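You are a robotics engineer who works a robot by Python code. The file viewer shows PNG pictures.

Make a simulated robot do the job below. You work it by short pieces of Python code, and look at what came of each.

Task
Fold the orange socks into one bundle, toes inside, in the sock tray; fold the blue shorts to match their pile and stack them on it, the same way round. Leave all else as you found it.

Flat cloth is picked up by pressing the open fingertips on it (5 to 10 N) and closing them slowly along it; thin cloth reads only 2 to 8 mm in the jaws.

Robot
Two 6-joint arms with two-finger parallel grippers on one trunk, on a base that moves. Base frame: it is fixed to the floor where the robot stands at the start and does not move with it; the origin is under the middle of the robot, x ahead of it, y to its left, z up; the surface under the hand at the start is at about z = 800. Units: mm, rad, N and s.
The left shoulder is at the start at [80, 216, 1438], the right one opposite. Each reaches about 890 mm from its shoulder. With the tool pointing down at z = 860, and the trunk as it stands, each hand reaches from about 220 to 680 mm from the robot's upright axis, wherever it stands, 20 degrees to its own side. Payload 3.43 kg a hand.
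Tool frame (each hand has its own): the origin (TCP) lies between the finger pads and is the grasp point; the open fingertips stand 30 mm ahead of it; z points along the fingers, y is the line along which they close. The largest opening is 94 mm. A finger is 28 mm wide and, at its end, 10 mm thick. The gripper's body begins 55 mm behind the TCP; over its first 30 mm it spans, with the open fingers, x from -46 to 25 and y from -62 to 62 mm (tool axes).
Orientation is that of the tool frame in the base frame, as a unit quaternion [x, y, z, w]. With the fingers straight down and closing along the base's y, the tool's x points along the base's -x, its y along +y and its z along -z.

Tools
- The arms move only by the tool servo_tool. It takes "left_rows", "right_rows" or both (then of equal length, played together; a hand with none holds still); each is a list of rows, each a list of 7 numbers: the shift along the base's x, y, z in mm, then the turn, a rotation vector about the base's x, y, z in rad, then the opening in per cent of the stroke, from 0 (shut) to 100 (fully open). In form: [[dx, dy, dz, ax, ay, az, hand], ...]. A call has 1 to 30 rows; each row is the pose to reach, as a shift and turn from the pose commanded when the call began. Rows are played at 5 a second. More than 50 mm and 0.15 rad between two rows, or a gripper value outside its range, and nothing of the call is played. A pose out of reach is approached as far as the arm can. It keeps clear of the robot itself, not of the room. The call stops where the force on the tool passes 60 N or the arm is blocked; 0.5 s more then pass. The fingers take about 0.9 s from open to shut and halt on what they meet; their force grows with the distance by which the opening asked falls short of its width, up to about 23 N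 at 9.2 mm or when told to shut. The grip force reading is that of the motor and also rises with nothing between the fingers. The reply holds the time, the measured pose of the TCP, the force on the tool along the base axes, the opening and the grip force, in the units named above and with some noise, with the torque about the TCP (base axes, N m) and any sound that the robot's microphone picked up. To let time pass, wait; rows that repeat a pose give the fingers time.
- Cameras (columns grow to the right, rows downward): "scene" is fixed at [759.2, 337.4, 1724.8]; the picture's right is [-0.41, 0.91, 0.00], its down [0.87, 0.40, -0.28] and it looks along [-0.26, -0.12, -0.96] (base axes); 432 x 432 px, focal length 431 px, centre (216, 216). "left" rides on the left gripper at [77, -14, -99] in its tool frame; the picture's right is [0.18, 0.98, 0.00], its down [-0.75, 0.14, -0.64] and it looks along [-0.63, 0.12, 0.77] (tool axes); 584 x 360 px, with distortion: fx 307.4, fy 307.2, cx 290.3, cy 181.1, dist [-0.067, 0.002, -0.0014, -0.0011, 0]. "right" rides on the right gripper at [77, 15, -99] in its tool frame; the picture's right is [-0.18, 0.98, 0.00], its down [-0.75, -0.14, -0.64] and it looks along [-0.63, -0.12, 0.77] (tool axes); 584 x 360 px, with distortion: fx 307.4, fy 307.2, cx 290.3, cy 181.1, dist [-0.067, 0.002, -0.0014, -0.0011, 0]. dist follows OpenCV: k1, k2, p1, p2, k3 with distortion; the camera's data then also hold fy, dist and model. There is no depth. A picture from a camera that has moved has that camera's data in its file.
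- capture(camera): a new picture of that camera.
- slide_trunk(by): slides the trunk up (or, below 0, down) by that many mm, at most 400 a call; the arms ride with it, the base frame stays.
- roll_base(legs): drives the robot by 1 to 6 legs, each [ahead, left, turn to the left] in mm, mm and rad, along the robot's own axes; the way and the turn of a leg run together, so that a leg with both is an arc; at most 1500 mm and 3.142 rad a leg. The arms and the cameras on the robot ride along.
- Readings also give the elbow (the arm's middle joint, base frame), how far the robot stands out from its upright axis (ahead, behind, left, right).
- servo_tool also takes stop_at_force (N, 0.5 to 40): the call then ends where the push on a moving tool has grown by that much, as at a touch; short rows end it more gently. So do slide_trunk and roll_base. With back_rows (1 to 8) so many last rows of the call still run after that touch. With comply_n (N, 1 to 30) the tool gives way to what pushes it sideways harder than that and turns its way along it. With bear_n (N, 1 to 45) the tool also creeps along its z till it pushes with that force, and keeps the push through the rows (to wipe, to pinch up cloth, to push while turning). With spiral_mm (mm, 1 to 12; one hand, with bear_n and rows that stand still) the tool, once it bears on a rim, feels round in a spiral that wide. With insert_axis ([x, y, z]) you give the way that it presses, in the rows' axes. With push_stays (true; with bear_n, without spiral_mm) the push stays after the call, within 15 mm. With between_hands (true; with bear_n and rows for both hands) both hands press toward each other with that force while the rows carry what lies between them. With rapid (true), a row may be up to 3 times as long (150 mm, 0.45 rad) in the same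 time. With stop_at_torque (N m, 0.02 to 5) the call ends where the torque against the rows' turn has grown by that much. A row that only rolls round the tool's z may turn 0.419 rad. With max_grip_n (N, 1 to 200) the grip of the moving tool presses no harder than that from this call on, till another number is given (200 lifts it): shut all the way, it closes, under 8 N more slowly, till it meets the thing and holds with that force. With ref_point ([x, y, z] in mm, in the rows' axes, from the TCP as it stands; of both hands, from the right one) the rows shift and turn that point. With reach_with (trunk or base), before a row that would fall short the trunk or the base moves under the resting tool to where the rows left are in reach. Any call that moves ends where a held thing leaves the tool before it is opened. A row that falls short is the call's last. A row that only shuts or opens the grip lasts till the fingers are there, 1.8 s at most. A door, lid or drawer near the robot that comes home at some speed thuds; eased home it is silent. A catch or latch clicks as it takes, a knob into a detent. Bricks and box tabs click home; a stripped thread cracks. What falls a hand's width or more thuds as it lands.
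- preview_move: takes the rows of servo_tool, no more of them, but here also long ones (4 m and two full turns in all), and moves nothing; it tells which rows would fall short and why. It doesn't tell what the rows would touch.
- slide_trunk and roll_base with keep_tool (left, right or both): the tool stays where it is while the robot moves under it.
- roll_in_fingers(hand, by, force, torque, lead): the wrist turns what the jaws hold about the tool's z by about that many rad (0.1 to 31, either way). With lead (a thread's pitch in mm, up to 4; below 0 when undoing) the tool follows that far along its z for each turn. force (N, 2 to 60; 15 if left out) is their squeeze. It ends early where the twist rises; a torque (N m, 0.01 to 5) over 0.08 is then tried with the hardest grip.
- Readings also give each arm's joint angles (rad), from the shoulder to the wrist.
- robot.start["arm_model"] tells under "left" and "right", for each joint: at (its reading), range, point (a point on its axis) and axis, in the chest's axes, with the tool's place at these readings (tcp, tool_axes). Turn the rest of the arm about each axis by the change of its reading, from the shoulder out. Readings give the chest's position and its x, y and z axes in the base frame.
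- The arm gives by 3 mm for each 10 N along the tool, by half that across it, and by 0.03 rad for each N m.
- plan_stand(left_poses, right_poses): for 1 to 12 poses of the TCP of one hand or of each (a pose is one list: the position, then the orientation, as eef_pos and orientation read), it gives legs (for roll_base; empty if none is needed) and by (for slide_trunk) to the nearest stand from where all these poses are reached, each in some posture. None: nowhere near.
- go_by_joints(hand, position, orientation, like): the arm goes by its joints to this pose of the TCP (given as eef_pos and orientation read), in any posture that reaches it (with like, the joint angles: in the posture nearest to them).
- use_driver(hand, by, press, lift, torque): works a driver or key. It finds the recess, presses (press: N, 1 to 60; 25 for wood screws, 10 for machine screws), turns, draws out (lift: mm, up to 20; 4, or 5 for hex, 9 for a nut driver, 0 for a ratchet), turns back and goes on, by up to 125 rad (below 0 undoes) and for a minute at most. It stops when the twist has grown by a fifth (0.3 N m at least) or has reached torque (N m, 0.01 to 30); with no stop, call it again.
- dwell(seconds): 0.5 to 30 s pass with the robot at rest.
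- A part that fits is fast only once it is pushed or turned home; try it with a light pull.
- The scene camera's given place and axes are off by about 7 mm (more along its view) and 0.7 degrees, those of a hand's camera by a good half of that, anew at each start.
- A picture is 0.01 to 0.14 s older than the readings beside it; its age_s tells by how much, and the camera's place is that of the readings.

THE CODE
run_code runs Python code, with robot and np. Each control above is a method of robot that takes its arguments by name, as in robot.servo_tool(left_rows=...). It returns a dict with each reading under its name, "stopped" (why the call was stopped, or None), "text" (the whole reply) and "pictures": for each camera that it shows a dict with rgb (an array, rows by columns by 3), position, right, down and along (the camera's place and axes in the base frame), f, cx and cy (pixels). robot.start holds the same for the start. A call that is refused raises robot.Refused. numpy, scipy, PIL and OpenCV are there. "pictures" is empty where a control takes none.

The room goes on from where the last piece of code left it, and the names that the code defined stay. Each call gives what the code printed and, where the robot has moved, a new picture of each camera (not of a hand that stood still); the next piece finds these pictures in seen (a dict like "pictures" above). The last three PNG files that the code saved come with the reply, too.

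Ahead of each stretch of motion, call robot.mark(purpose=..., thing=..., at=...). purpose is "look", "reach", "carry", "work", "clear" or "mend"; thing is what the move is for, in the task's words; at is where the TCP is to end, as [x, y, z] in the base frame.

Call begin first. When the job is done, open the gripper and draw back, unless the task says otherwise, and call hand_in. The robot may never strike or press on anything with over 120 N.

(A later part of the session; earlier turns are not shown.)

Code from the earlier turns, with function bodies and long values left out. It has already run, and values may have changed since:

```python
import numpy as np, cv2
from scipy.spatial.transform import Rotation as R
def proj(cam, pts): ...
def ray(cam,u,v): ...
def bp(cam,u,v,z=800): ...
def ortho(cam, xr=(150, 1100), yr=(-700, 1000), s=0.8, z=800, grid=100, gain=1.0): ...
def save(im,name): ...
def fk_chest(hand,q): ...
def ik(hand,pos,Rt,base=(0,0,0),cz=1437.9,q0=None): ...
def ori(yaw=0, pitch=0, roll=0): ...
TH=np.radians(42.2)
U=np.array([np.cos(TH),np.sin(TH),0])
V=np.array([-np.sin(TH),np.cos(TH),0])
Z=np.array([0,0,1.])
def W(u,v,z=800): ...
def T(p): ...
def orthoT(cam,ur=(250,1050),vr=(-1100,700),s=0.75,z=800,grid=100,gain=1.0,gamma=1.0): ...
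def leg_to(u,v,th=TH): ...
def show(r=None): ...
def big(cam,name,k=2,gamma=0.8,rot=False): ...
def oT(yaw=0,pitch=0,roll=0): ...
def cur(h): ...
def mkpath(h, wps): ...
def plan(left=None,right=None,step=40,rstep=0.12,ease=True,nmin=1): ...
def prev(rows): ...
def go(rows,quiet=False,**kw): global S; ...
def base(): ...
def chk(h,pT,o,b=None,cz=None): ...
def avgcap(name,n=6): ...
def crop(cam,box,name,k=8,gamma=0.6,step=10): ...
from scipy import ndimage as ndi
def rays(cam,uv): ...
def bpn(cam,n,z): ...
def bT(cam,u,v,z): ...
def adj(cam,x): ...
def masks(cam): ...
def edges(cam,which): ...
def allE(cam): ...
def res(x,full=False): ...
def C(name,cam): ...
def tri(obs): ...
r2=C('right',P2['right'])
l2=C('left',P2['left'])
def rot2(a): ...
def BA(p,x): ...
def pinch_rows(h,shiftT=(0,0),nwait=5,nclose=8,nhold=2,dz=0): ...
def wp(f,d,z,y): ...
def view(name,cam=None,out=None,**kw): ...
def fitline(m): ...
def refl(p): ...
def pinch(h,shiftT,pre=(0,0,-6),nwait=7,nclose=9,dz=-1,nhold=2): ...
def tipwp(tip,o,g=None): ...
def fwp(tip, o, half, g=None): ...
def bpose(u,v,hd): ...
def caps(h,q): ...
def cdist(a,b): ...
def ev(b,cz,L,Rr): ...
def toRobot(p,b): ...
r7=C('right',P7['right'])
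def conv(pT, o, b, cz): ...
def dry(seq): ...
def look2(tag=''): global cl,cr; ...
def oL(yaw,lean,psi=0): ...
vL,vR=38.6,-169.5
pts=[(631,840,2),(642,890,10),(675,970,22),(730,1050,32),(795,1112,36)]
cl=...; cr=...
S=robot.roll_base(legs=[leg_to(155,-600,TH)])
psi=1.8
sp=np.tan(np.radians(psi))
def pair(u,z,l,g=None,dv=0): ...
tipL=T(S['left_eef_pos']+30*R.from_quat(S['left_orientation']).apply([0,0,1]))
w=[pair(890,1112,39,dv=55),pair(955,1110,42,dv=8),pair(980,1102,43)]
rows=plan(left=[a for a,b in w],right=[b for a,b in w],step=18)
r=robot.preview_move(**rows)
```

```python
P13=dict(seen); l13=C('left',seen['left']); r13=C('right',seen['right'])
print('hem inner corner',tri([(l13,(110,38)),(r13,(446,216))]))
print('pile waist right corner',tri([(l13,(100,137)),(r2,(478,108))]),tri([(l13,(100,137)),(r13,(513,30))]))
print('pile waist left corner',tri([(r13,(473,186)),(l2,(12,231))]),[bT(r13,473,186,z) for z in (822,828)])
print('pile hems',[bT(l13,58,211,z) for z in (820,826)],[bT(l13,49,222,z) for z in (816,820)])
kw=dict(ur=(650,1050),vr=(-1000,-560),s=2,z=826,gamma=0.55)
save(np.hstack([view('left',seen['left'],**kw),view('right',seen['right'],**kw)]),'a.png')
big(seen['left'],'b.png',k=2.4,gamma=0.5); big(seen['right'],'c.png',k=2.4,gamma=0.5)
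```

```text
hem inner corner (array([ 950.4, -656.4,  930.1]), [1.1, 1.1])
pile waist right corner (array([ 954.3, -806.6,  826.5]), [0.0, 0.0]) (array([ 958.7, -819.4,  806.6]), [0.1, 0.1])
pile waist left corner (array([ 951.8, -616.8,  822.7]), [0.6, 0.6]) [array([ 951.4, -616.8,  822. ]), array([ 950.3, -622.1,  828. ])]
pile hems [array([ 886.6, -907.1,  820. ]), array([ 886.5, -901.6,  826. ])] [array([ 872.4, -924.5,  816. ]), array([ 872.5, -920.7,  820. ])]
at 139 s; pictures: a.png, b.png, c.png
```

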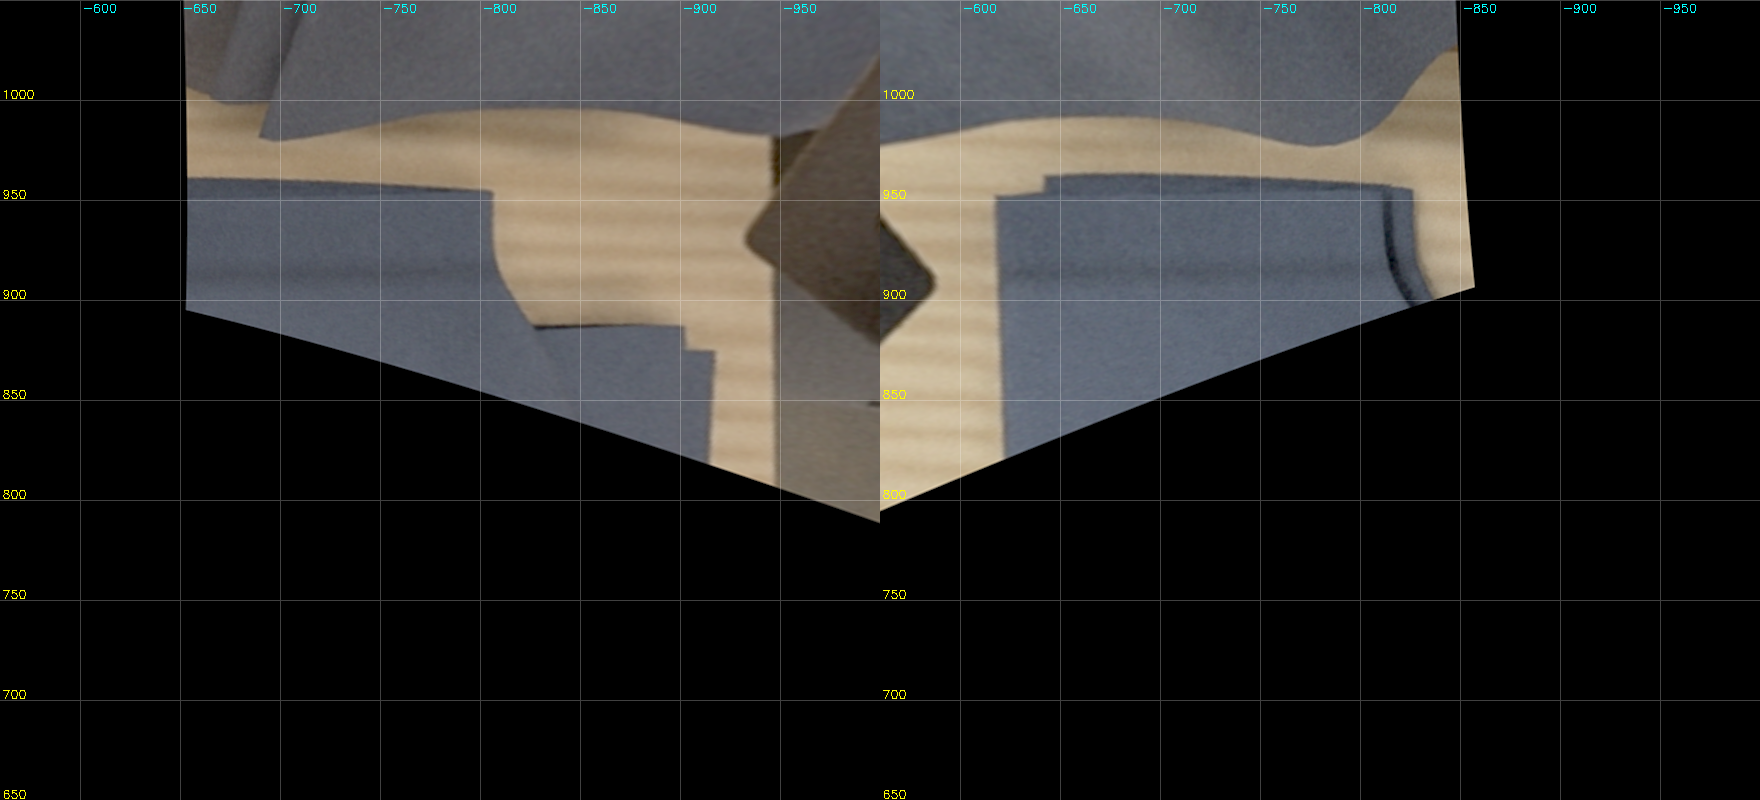

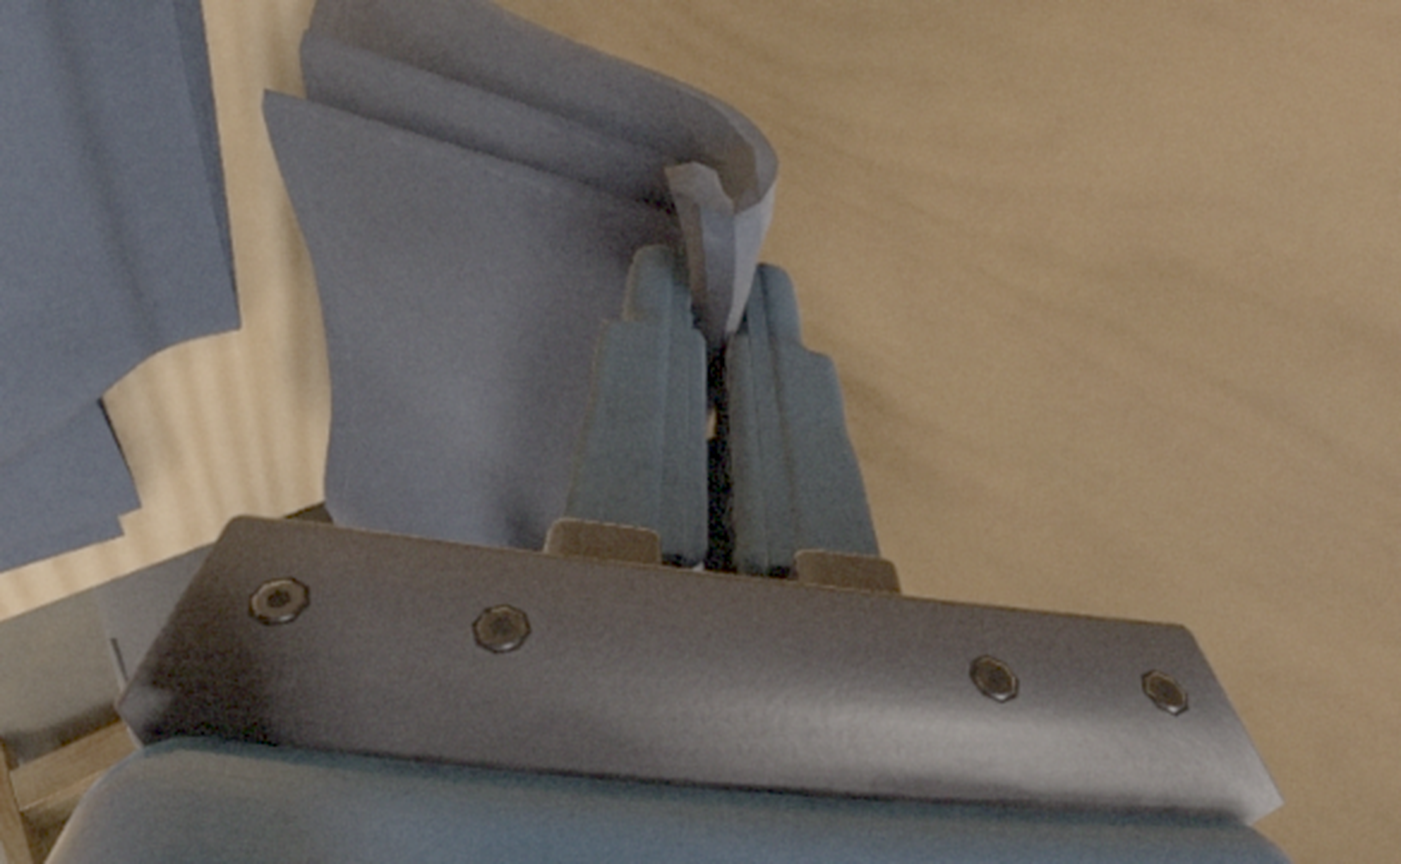

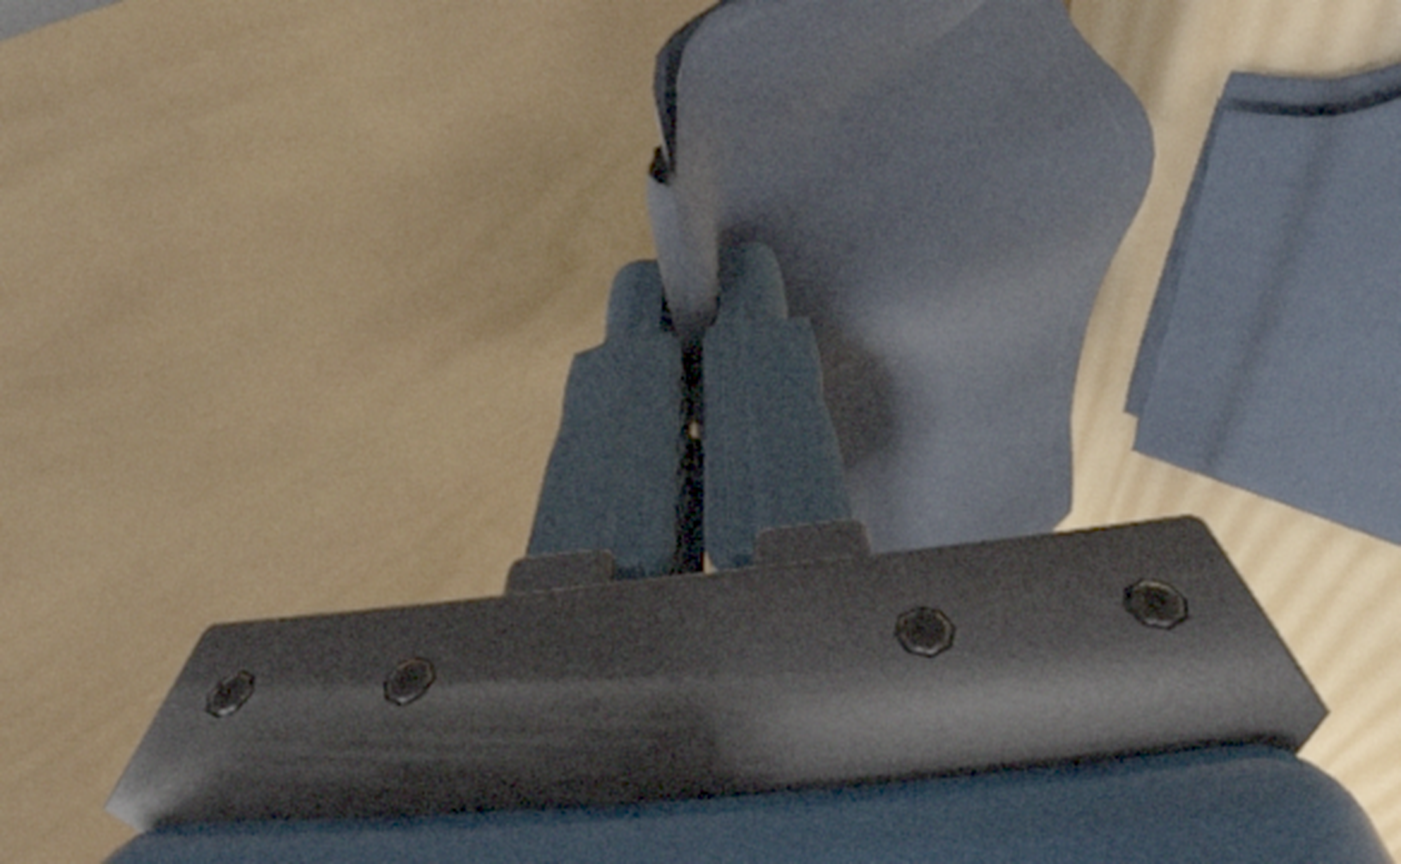

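```python
print('wall foot',bT(r2,510,117,0),bT(r2,583,154,0))
print('wall top/side in right picture',[T(ray(r13,*p)).round(2) for p in [(0,16),(50,0)]],T(r13['position']).round())
print('P5',[bT(r7,*p,0) for p in [(500,205),(583,186)]])
b=base()
for u,z,l in [(1010,1085,48),(1025,1070,50),(1035,1062,52),(1045,1060,55)]:
    print(u,z,l,*ev(b,1355,*pair(u,z,l)))
```

```text
wall foot [ 1816.8 -1473.1     0. ] [ 2429.2 -1877.7     0. ]
wall top/side in right picture [array([ 1.  ,  0.04, -0.06]), array([ 0.98,  0.04, -0.17])] [ 887. -938. 1184.]
P5 [array([3589.1,  214.1,    0. ]), array([3532.4,  922.5,    0. ])]
1010 1085 48 [0, 0] 107 146 [-0.42  1.1   0.    0.64 -0.4  -0.99 -1.03] [ 0.08  0.89  0.    1.08  0.09 -1.13 -1.69]
1025 1070 50 [0, 0] 107 146 [-0.41  1.19  0.    0.39 -0.48 -0.82 -0.93] [ 0.07  0.9   0.    0.98  0.1  -1.01 -1.7 ]
1035 1062 52 [5, 0] 110 146 [-0.41  1.25  0.    0.22 -0.56 -0.69 -0.83] [ 0.07  0.91  0.    0.91  0.11 -0.92 -1.7 ]
1045 1060 55 [9, 0] 112 146 [-0.41  1.23  0.    0.22 -0.63 -0.63 -0.78] [ 0.07  0.92  0.    0.86  0.12 -0.83 -1.72]
at 139 s; pictures: none, as the robot has not moved
```

```python
cams=[l13,r13,C('left',cl),C('right',cr)]
def tex(cam,Pw):
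    a=cam['rgb'].astype(np.float32); g=cv2.GaussianBlur(a[...,0],(0,0),1.5)
    bl=cv2.GaussianBlur(a,(0,0),2); m=((bl[...,0]/(bl[...,2]+1))>1.5)&(bl[...,0]<150)&(bl[...,0]>45)
    m=ndi.binary_erosion(m,iterations=6)
    mf=m.astype(np.float32); hp=g-cv2.GaussianBlur(g*mf,(0,0),10)/(cv2.GaussianBlur(mf,(0,0),10)+1e-6)
    uv=np.nan_to_num(proj(cam,Pw),nan=-100).astype(np.float32)
    return cv2.remap(hp,uv[...,0],uv[...,1],1),cv2.remap(mf,uv[...,0],uv[...,1],0)>0.5
def score(Pw):
    t=[tex(c,Pw) for c in cams]; out=[]
    for i,j in [(0,1),(0,2),(1,3),(2,3)]:
        m=t[i][1]&t[j][1]
        out.append(round(float(np.corrcoef(t[i][0][m],t[j][0][m])[0,1]),2) if m.sum()>500 else None)
    return out
for U0 in [1035,1050,1070,1100,1130,1160,1200,1250,1300,1400,1500,1700,2000]:
    k=(U0-800)/300; vv,zz=np.meshgrid(np.linspace(-600-700*k,-600+700*k,500),np.linspace(1100-400*k,1100+100*k,250))
    print(U0,score(U0*U+vv[...,None]*V+zz[...,None]*Z))
uu,vv=np.meshgrid(np.linspace(1000,4000,500),np.linspace(-3000,2500,700)); print('floor',score(uu[...,None]*U+vv[...,None]*V))
```

```text
1035 [None, None, None, 0.02]
1050 [None, None, None, 0.06]
1070 [None, None, None, 0.01]
1100 [None, None, None, -0.06]
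1130 [0.03, None, None, 0.09]
1160 [-0.04, None, None, 0.33]
1200 [-0.04, None, None, -0.06]
1250 [0.02, None, None, 0.03]
1300 [-0.03, None, None, -0.01]
1400 [0.05, None, None, -0.03]
1500 [0.0, None, None, -0.04]
1700 [0.06, 0.1, None, 0.02]
2000 [-0.09, -0.07, -0.01, -0.01]
floor [None, 0.03, -0.01, 0.49]
at 139 s; pictures: none, as the robot has not moved
```

```python
def wallP(U0,n=500):
    k=(U0-800)/300; vv,zz=np.meshgrid(np.linspace(-400+800*k,-400-800*k,n*2),np.linspace(1100+100*k,1100-600*k,n))
    return U0*U+vv[...,None]*V+zz[...,None]*Z
for U0 in range(1120,1200,10): print(U0,score(wallP(U0)))
uu,vv=np.meshgrid(np.linspace(4000,1000,400),np.linspace(2500,-3000,700),indexing='ij')
for z in (-150,-60,0,60,150): print('floor',z,score(uu[...,None]*U+vv[...,None]*V+z*Z))
ims=[orthoT(c,ur=(1000,4000),vr=(-3000,2500),s=0.13,z=0,grid=500,gamma=0.6) for c in cams]
save(np.vstack([np.hstack(ims[:2]),np.hstack(ims[2:])]),'a.png')
def warp(c,Pw):
    uv=np.nan_to_num(proj(c,Pw),nan=-100).astype(np.float32); return np.clip(255*(cv2.remap(np.ascontiguousarray(c['rgb']),uv[...,0],uv[...,1],1)/255.)**0.6,0,255).astype(np.uint8)
ims=[warp(c,wallP(1160,350)) for c in cams]; save(np.vstack([np.hstack(ims[:2]),np.hstack(ims[2:])]),'b.png')
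```

```text
1120 [-0.01, None, None, 0.03]
1130 [0.03, None, None, 0.09]
1140 [-0.15, None, None, 0.25]
1150 [-0.32, None, None, 0.25]
1160 [-0.05, None, None, 0.33]
1170 [0.25, None, None, 0.35]
1180 [0.44, None, None, 0.15]
1190 [0.11, None, None, 0.01]
floor -150 [None, -0.07, -0.26, None]
floor -60 [None, -0.0, 0.04, None]
floor 0 [None, 0.03, -0.01, 0.49]
floor 60 [None, -0.0, -0.16, 0.41]
floor 150 [None, -0.08, -0.08, -0.32]
at 139 s; pictures: a.png, b.png
```

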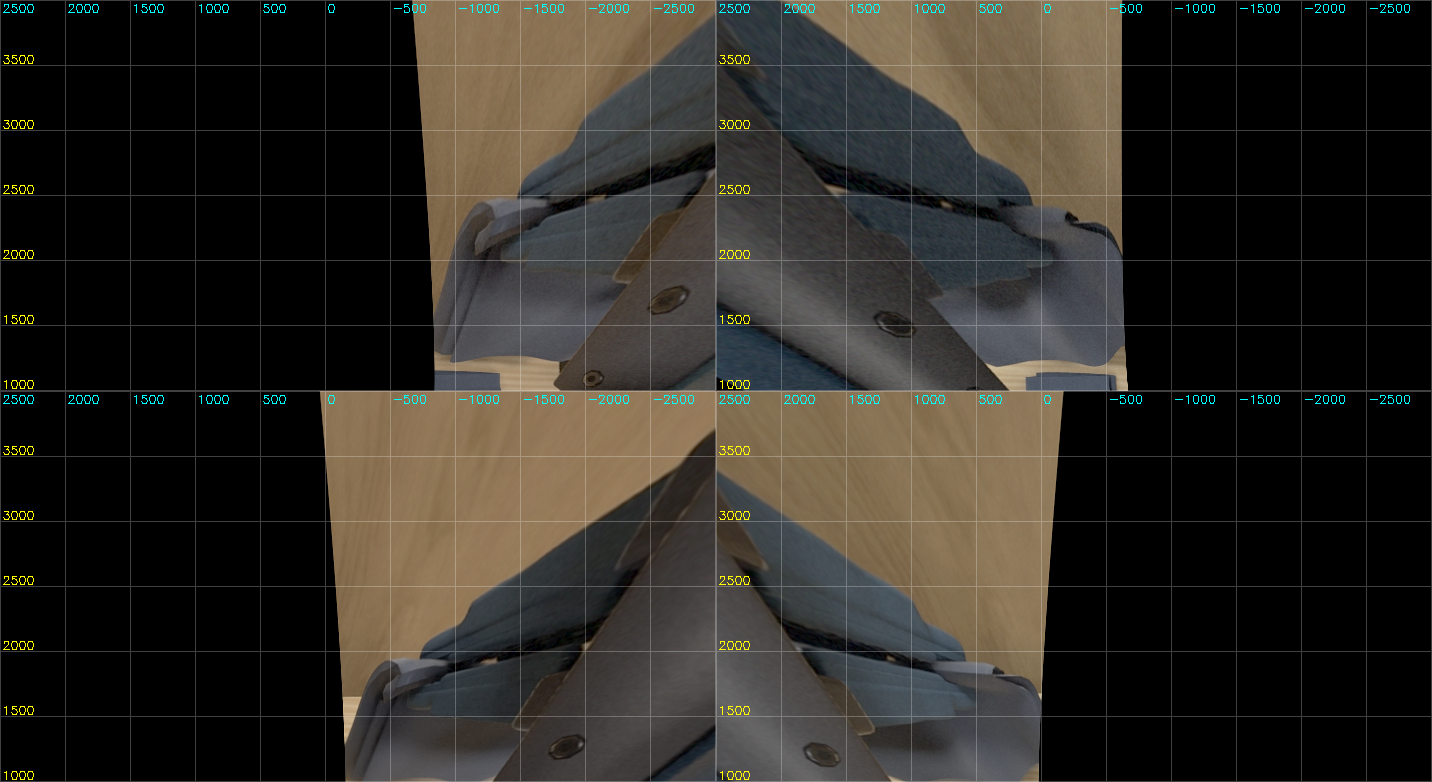

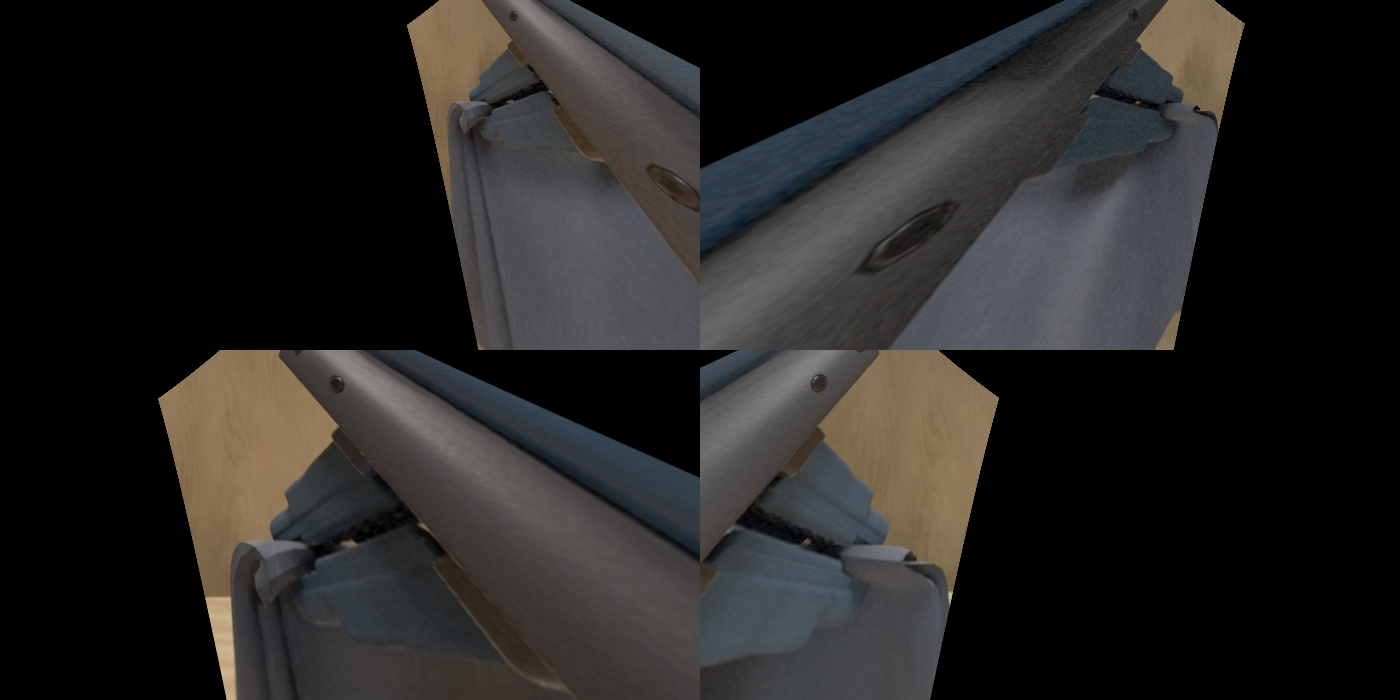

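```python
w=[pair(*x) for x in [(1005,1090,47),(1019,1068,49),(1014,1051,49),(990,1040,47),(960,1025,45),(935,1005,43),(900,996,41),(865,986,40)]]
rows=plan(left=[a for a,b in w],right=[b for a,b in w],step=12)
r=robot.preview_move(**rows); print(len(rows['right_rows']),r['text'][:400])
if 'every row' in r['text']:
    go(rows)
```

```text
21 every row is in reach
left T [ 845.2 -652.  1009.4] ypr [-88.3  -0.3  40.7] F [1.8, -0.4, 1.4] w 8.3 gf 20.7 q [-0.52, 0.621, 0.0, 1.328, -0.361, -1.335, -1.049]
right T [ 851.3 -860.9 1008.5] ypr [ 92.   -0.  -40.3] F [-1.8, 2.1, -1.1] w 8.3 gf 21.6 q [0.105, 0.45, 0.0, 1.621, 0.093, -1.374, -1.696]
base [ 153.7 -595.2] -0.32 chest z 1355.1 t 146.2 stopped None
at 146 s; pictures: scene, right, left
```

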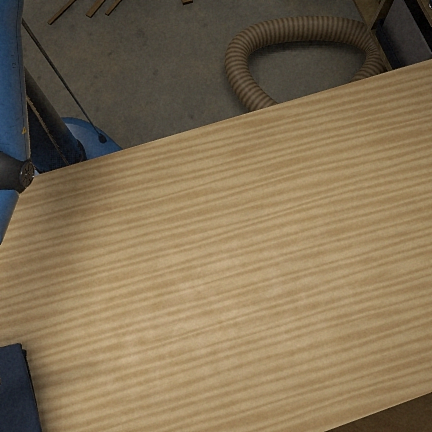

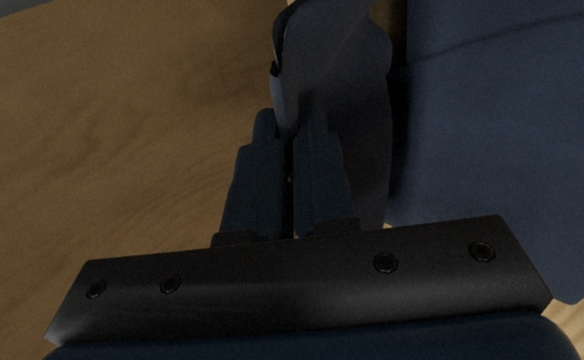

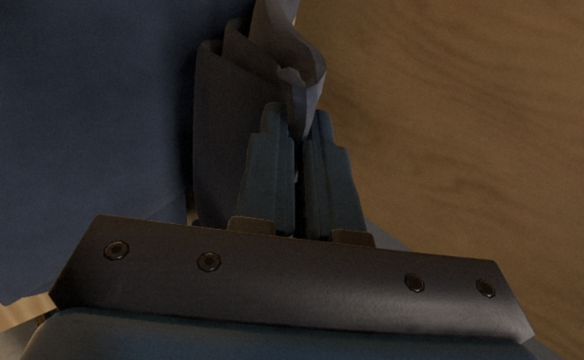

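```python
P14=dict(seen)
crop(seen['left'],(130,0,350,230),'a.png',k=5,gamma=0.45); crop(seen['right'],(250,0,470,240),'b.png',k=5,gamma=0.45)
l14=C('left',seen['left']); r14=C('right',seen['right'])
print([bT(l14,*p,826) for p in [(205,42),(195,130),(195,215),(232,22),(186,215)]],[bT(r14,*p,826) for p in [(391,40),(390,130),(385,225)]])
```

```text
[array([ 904.7, -662. ,  826. ]), array([ 896.7, -749.1,  826. ]), array([ 897.6, -874.9,  826. ]), array([ 930.4, -645.3,  826. ]), array([ 885.4, -868.6,  826. ])] [array([ 897.8, -850.8,  826. ]), array([ 894.6, -762.5,  826. ]), array([ 893., -614.,  826.])]
at 146 s; pictures: a.png, b.png
```

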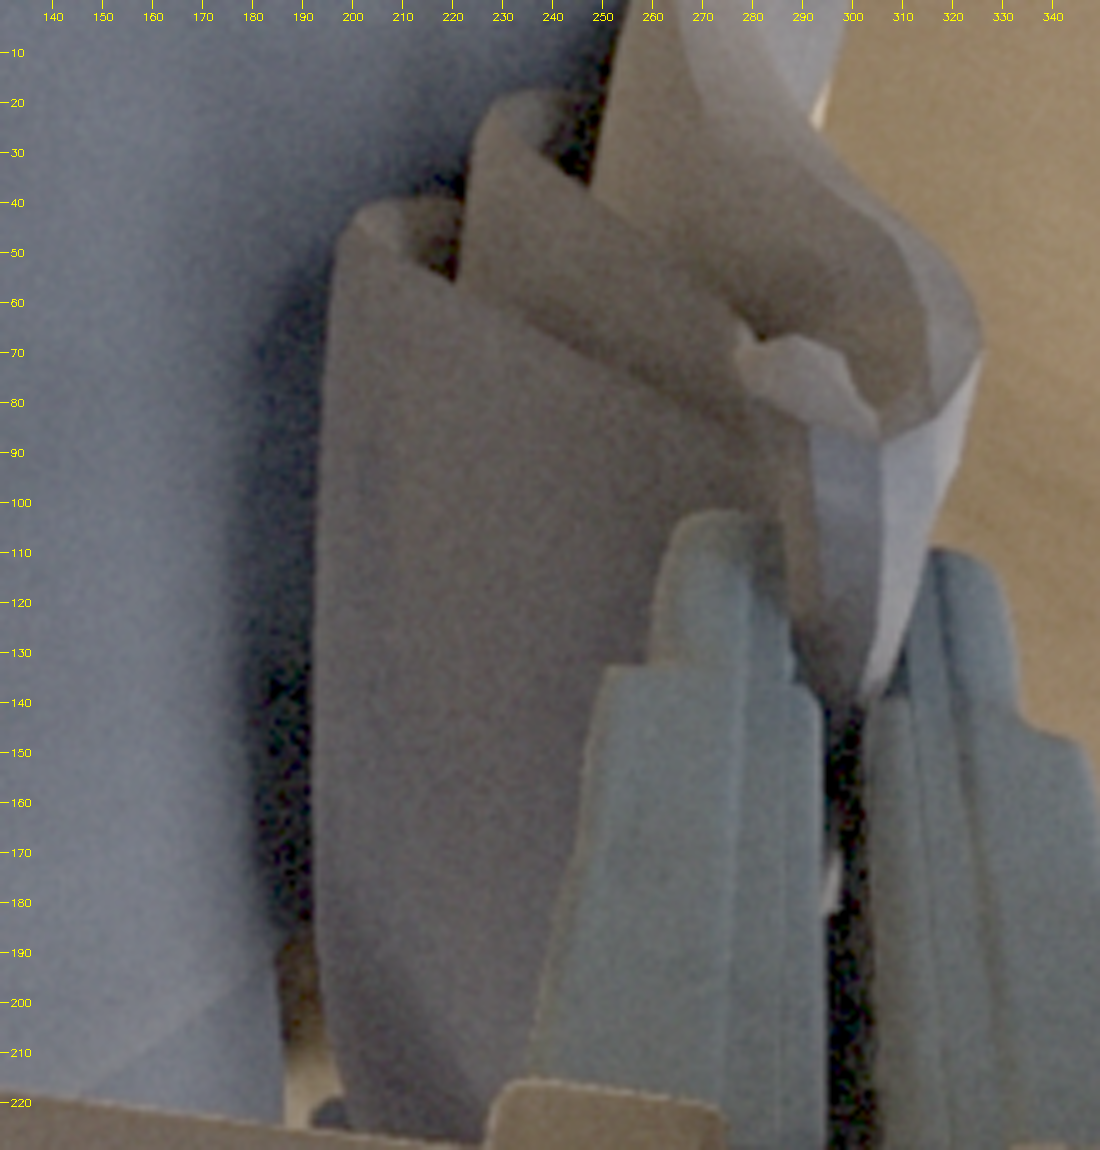

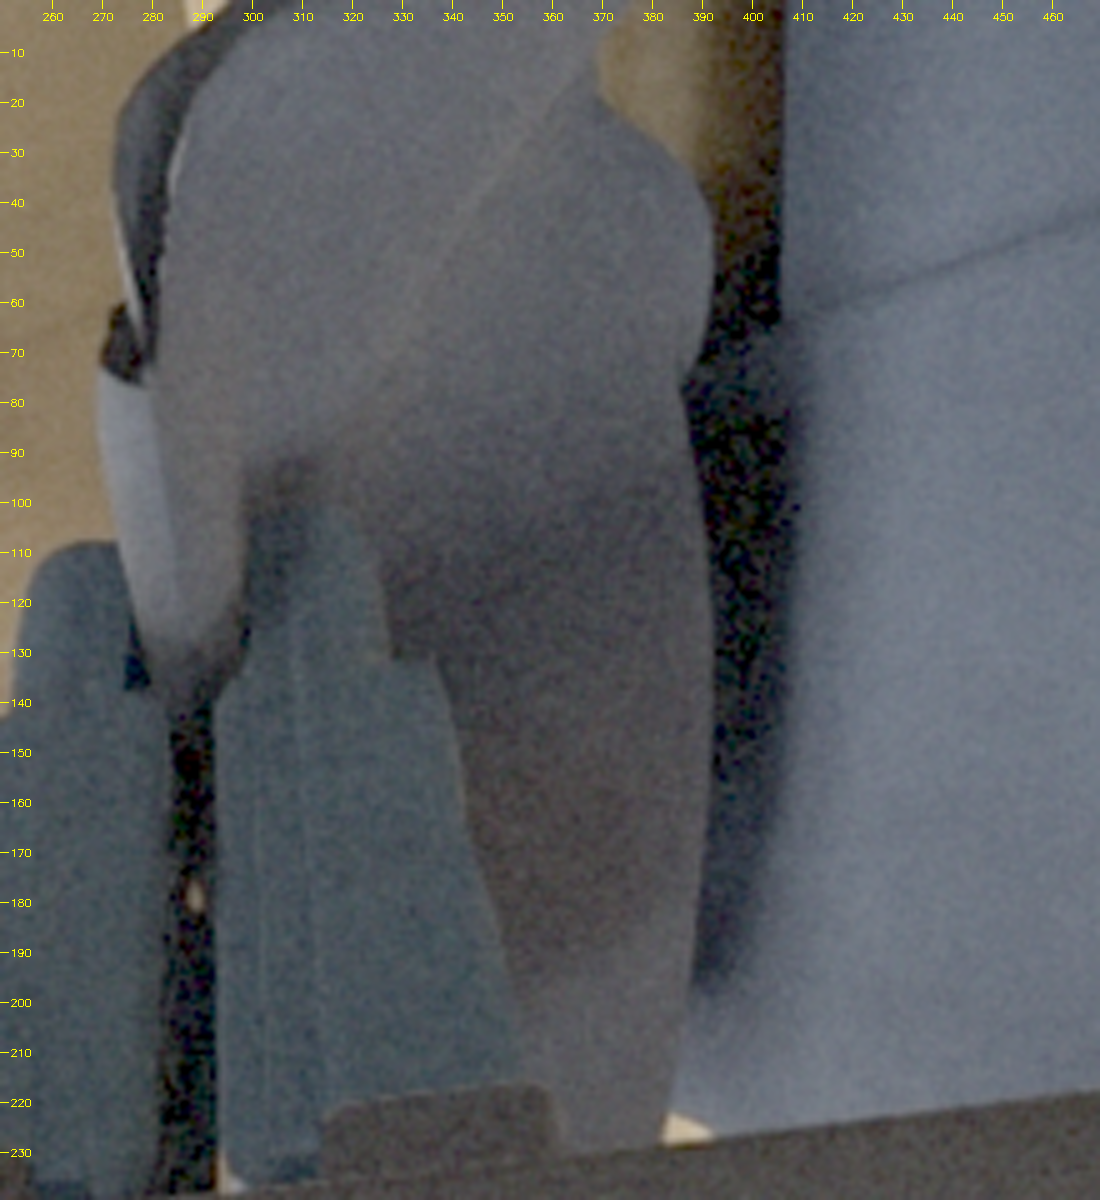

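```python
w=[pair(*x) for x in [(835,967,39),(790,928,38),(752,890,37),(726,863,36),(710,845,36)]]
rows=plan(left=[a for a,b in w],right=[b for a,b in w],step=13)
r=robot.preview_move(**rows); print(len(rows['right_rows']),r['text'][:400])
if 'every row' in r['text']:
    go(rows)
    P15=dict(seen)
    cl=avgcap('left',3); cr=avgcap('right',3); cs=avgcap('scene',3)
    big(cl,'a.png',k=2.2,gamma=0.5); big(cr,'b.png',k=2.2,gamma=0.5)
    kw=dict(ur=(600,1000),vr=(-960,-560),s=1.7,z=835,gamma=0.55)
    save(np.hstack([view('left',cl,**kw),view('right',cr,**kw),view('scene',cs,**kw)]),'c.png')
```

```text
18 every row is in reach
left T [ 692.7 -656.4  870.4] ypr [-88.2  -0.1  36.2] F [1.4, 0.7, 4.0] w 8.3 gf 21.0 q [-0.688, 0.229, 0.0, 1.538, -0.419, -1.29, -0.833]
right T [ 700.  -865.1  870.6] ypr [ 91.7  -0.  -36.2] F [-0.2, 3.4, 0.3] w 8.6 gf 20.8 q [0.155, -0.012, 0.0, 1.836, 0.117, -1.204, -1.765]
base [ 153.8 -595.2] -0.32 chest z 1355.1 t 150.9 stopped None
at 152 s; pictures: scene, right, left, a.png, b.png
```

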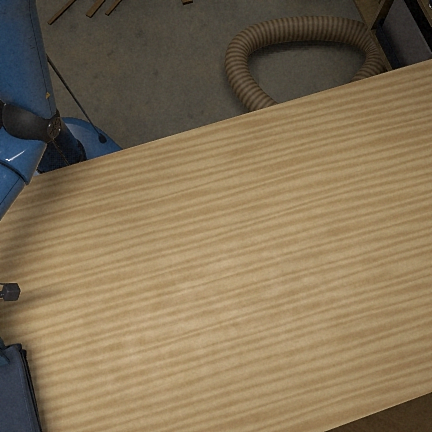

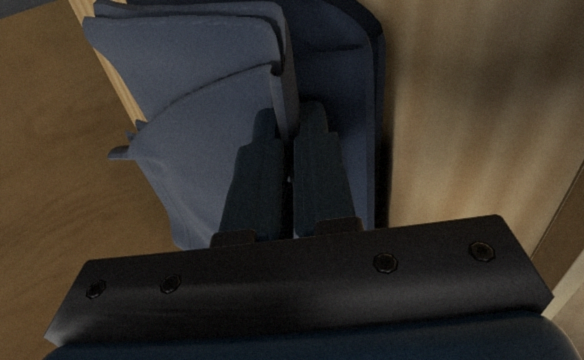

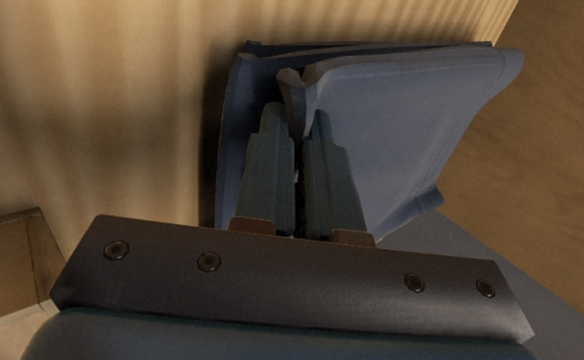

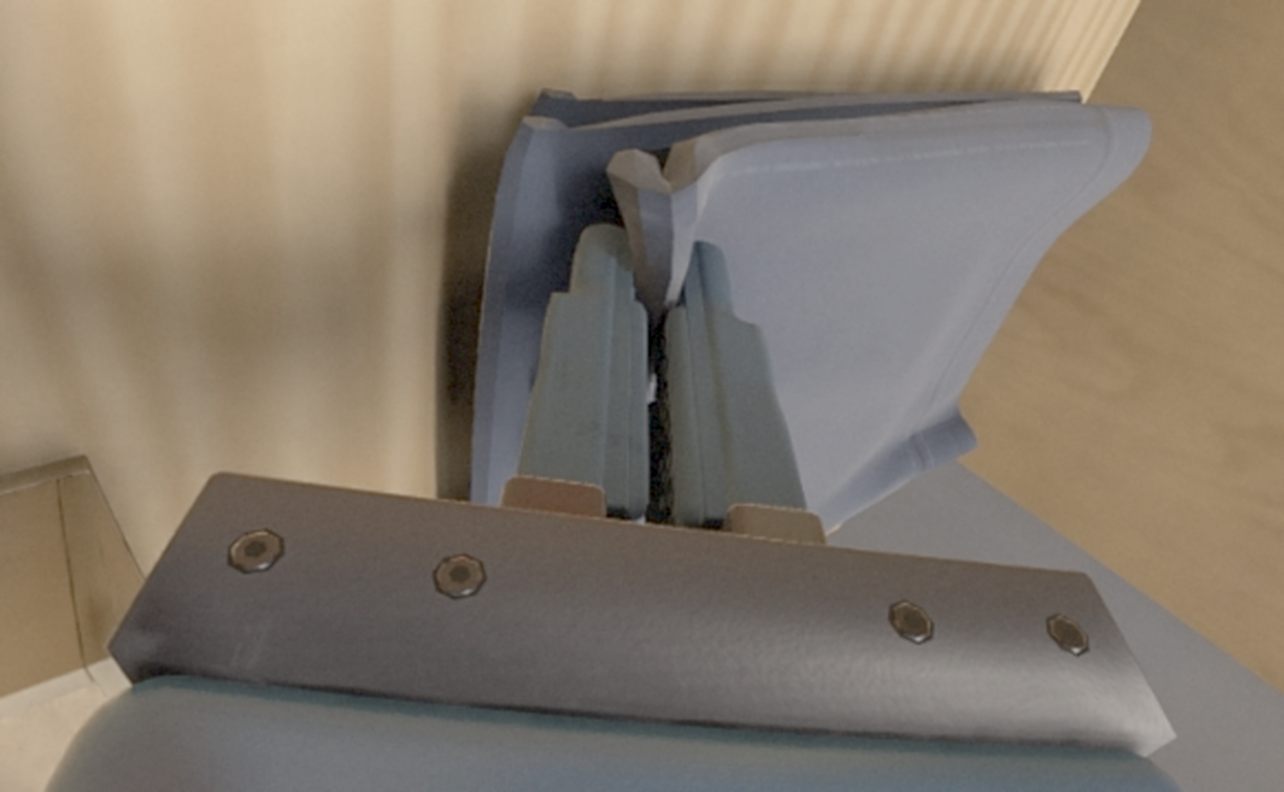

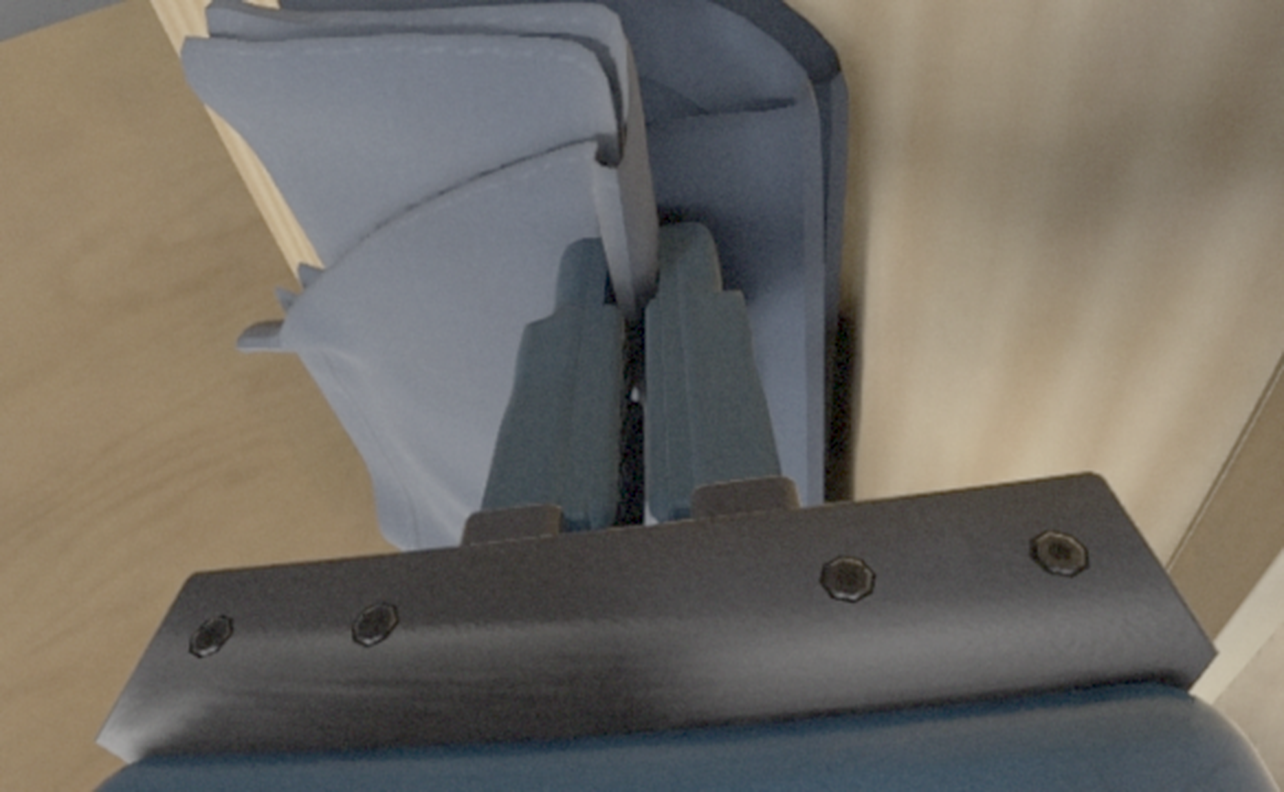

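```python
P15={'left':cl,'right':cr,'scene':cs}; l15=C('left',cl); r15=C('right',cr)
print('curled waist corner',tri([(l15,(443,201)),(r15,(108,157))]))
print('waist left',tri([(l15,(522,56)),(r15,(175,245))]))
for z in (828,836,844): print(z,'hem top leg',bT(r15,95,3,z),'hem lower?',bT(r15,84,18,z),'waist low corner',bT(r15,126,131,z),'pile',bT(r15,136,120,z))
print('pile near-left',bT(l15,239,54,824),'pile low',bT(l15,247,42,810))
crop(cs,(0,325,70,432),'a.png',k=8)
kw=dict(ur=(600,1000),vr=(-960,-560),s=1.6,z=835,gamma=0.55)
save(np.hstack([view('left',cl,**kw),view('right',cr,**kw)]),'c.png')
```

```text
curled waist corner (array([ 962.2, -787.2,  866.6]), [1.9, 1.9])
waist left (array([ 968. , -616.8,  854.8]), [4.9, 4.9])
828 hem top leg [ 904.9 -925.6  828. ] hem lower? [ 941.  -915.2  828. ] waist low corner [ 994.6 -787.4  828. ] pile [ 945.9 -813.1  828. ]
836 hem top leg [ 885.1 -927.1  836. ] hem lower? [ 918.6 -917.4  836. ] waist low corner [ 968.3 -798.8  836. ] pile [ 923.2 -822.7  836. ]
844 hem top leg [ 865.3 -928.6  844. ] hem lower? [ 896.2 -919.7  844. ] waist low corner [ 942.1 -810.2  844. ] pile [ 900.4 -832.2  844. ]
pile near-left [ 688.9 -625.7  824. ] pile low [ 700.8 -625.2  810. ]
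at 152 s; pictures: a.png, c.png
```

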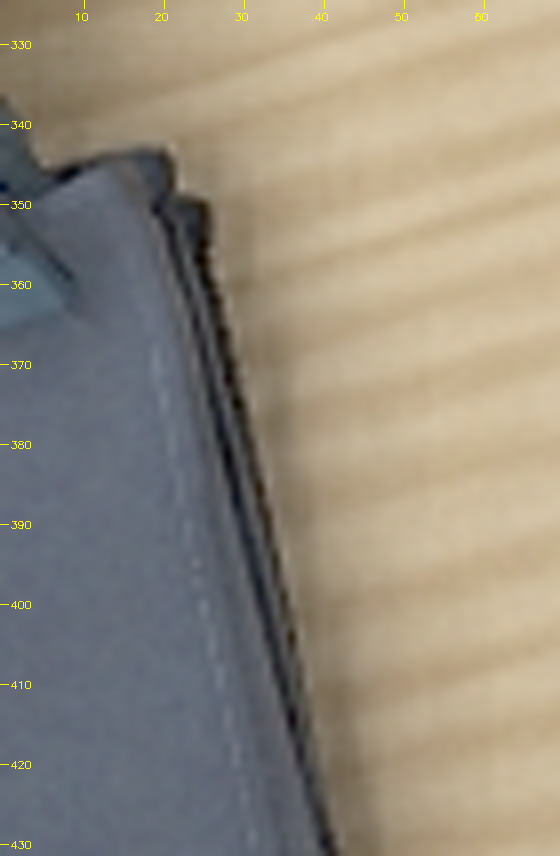

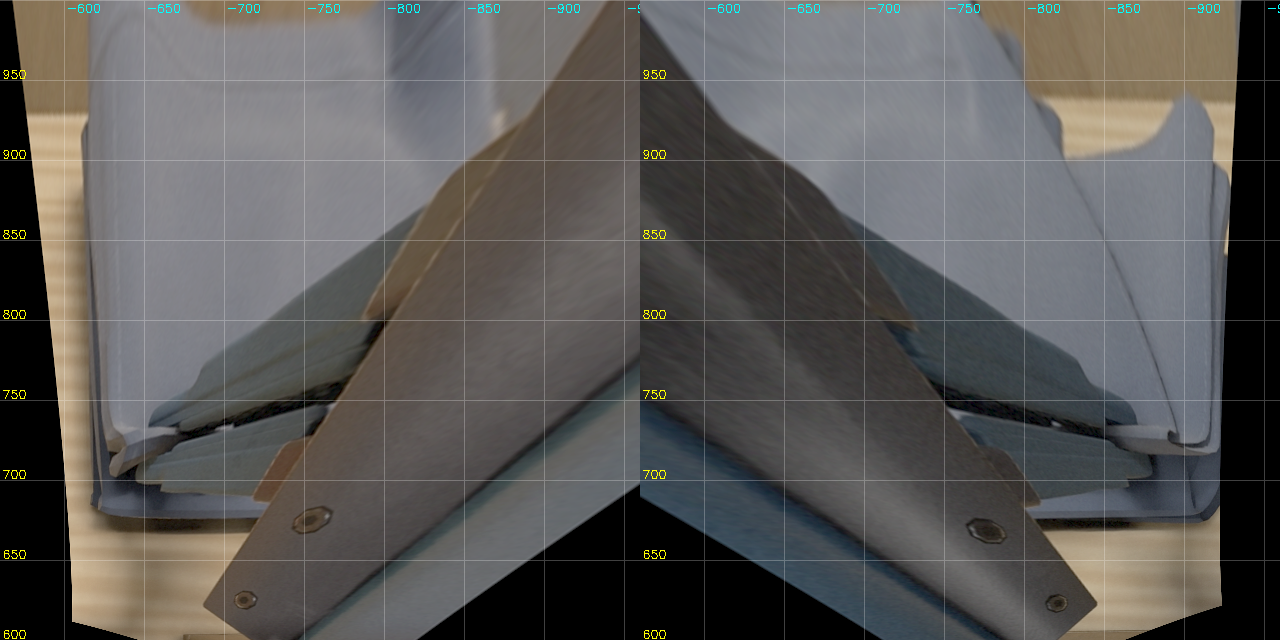

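```python
w=[pair(703,843,36,0)]; rows=plan(left=[a for a,b in w],right=[b for a,b in w],step=4,ease=False)
w=[pair(688,852,36,50)]; r2_=plan(left=[a for a,b in w],right=[b for a,b in w],step=100,ease=False)
for k in rows:
    a=np.array(rows[k][-1]); b=np.array(r2_[k][-1]); a[6]=8
    rows[k]+=[list(map(float,a+(b-a)*t)) for t in (0.25,0.5,0.75,1,1,1)]
r=robot.preview_move(**rows); print(len(rows['right_rows']),r['text'][:400])
if 'every row' in r['text']:
    go(rows)
    cl=avgcap('left',3); cr=avgcap('right',3)
    big(cl,'a.png',k=2.2,gamma=0.5); big(cr,'b.png',k=2.2,gamma=0.5)
```

```text
9 every row is in reach
left T [ 670.4 -657.7  875.4] ypr [-88.   -0.1  35.6] F [-0.5, 0.6, 1.6] w 47.4 gf 0.1 q [-0.721, 0.19, 0.0, 1.611, -0.424, -1.342, -0.813]
right T [ 676.4 -865.9  875.3] ypr [ 91.6  -0.1 -35.7] F [-0.4, 1.5, -1.9] w 46.4 gf 0.1 q [0.166, -0.068, 0.0, 1.915, 0.119, -1.236, -1.772]
base [ 153.8 -595.2] -0.32 chest z 1355.1 t 155.4 stopped None
at 155 s; pictures: scene, right, left, a.png, b.png
```

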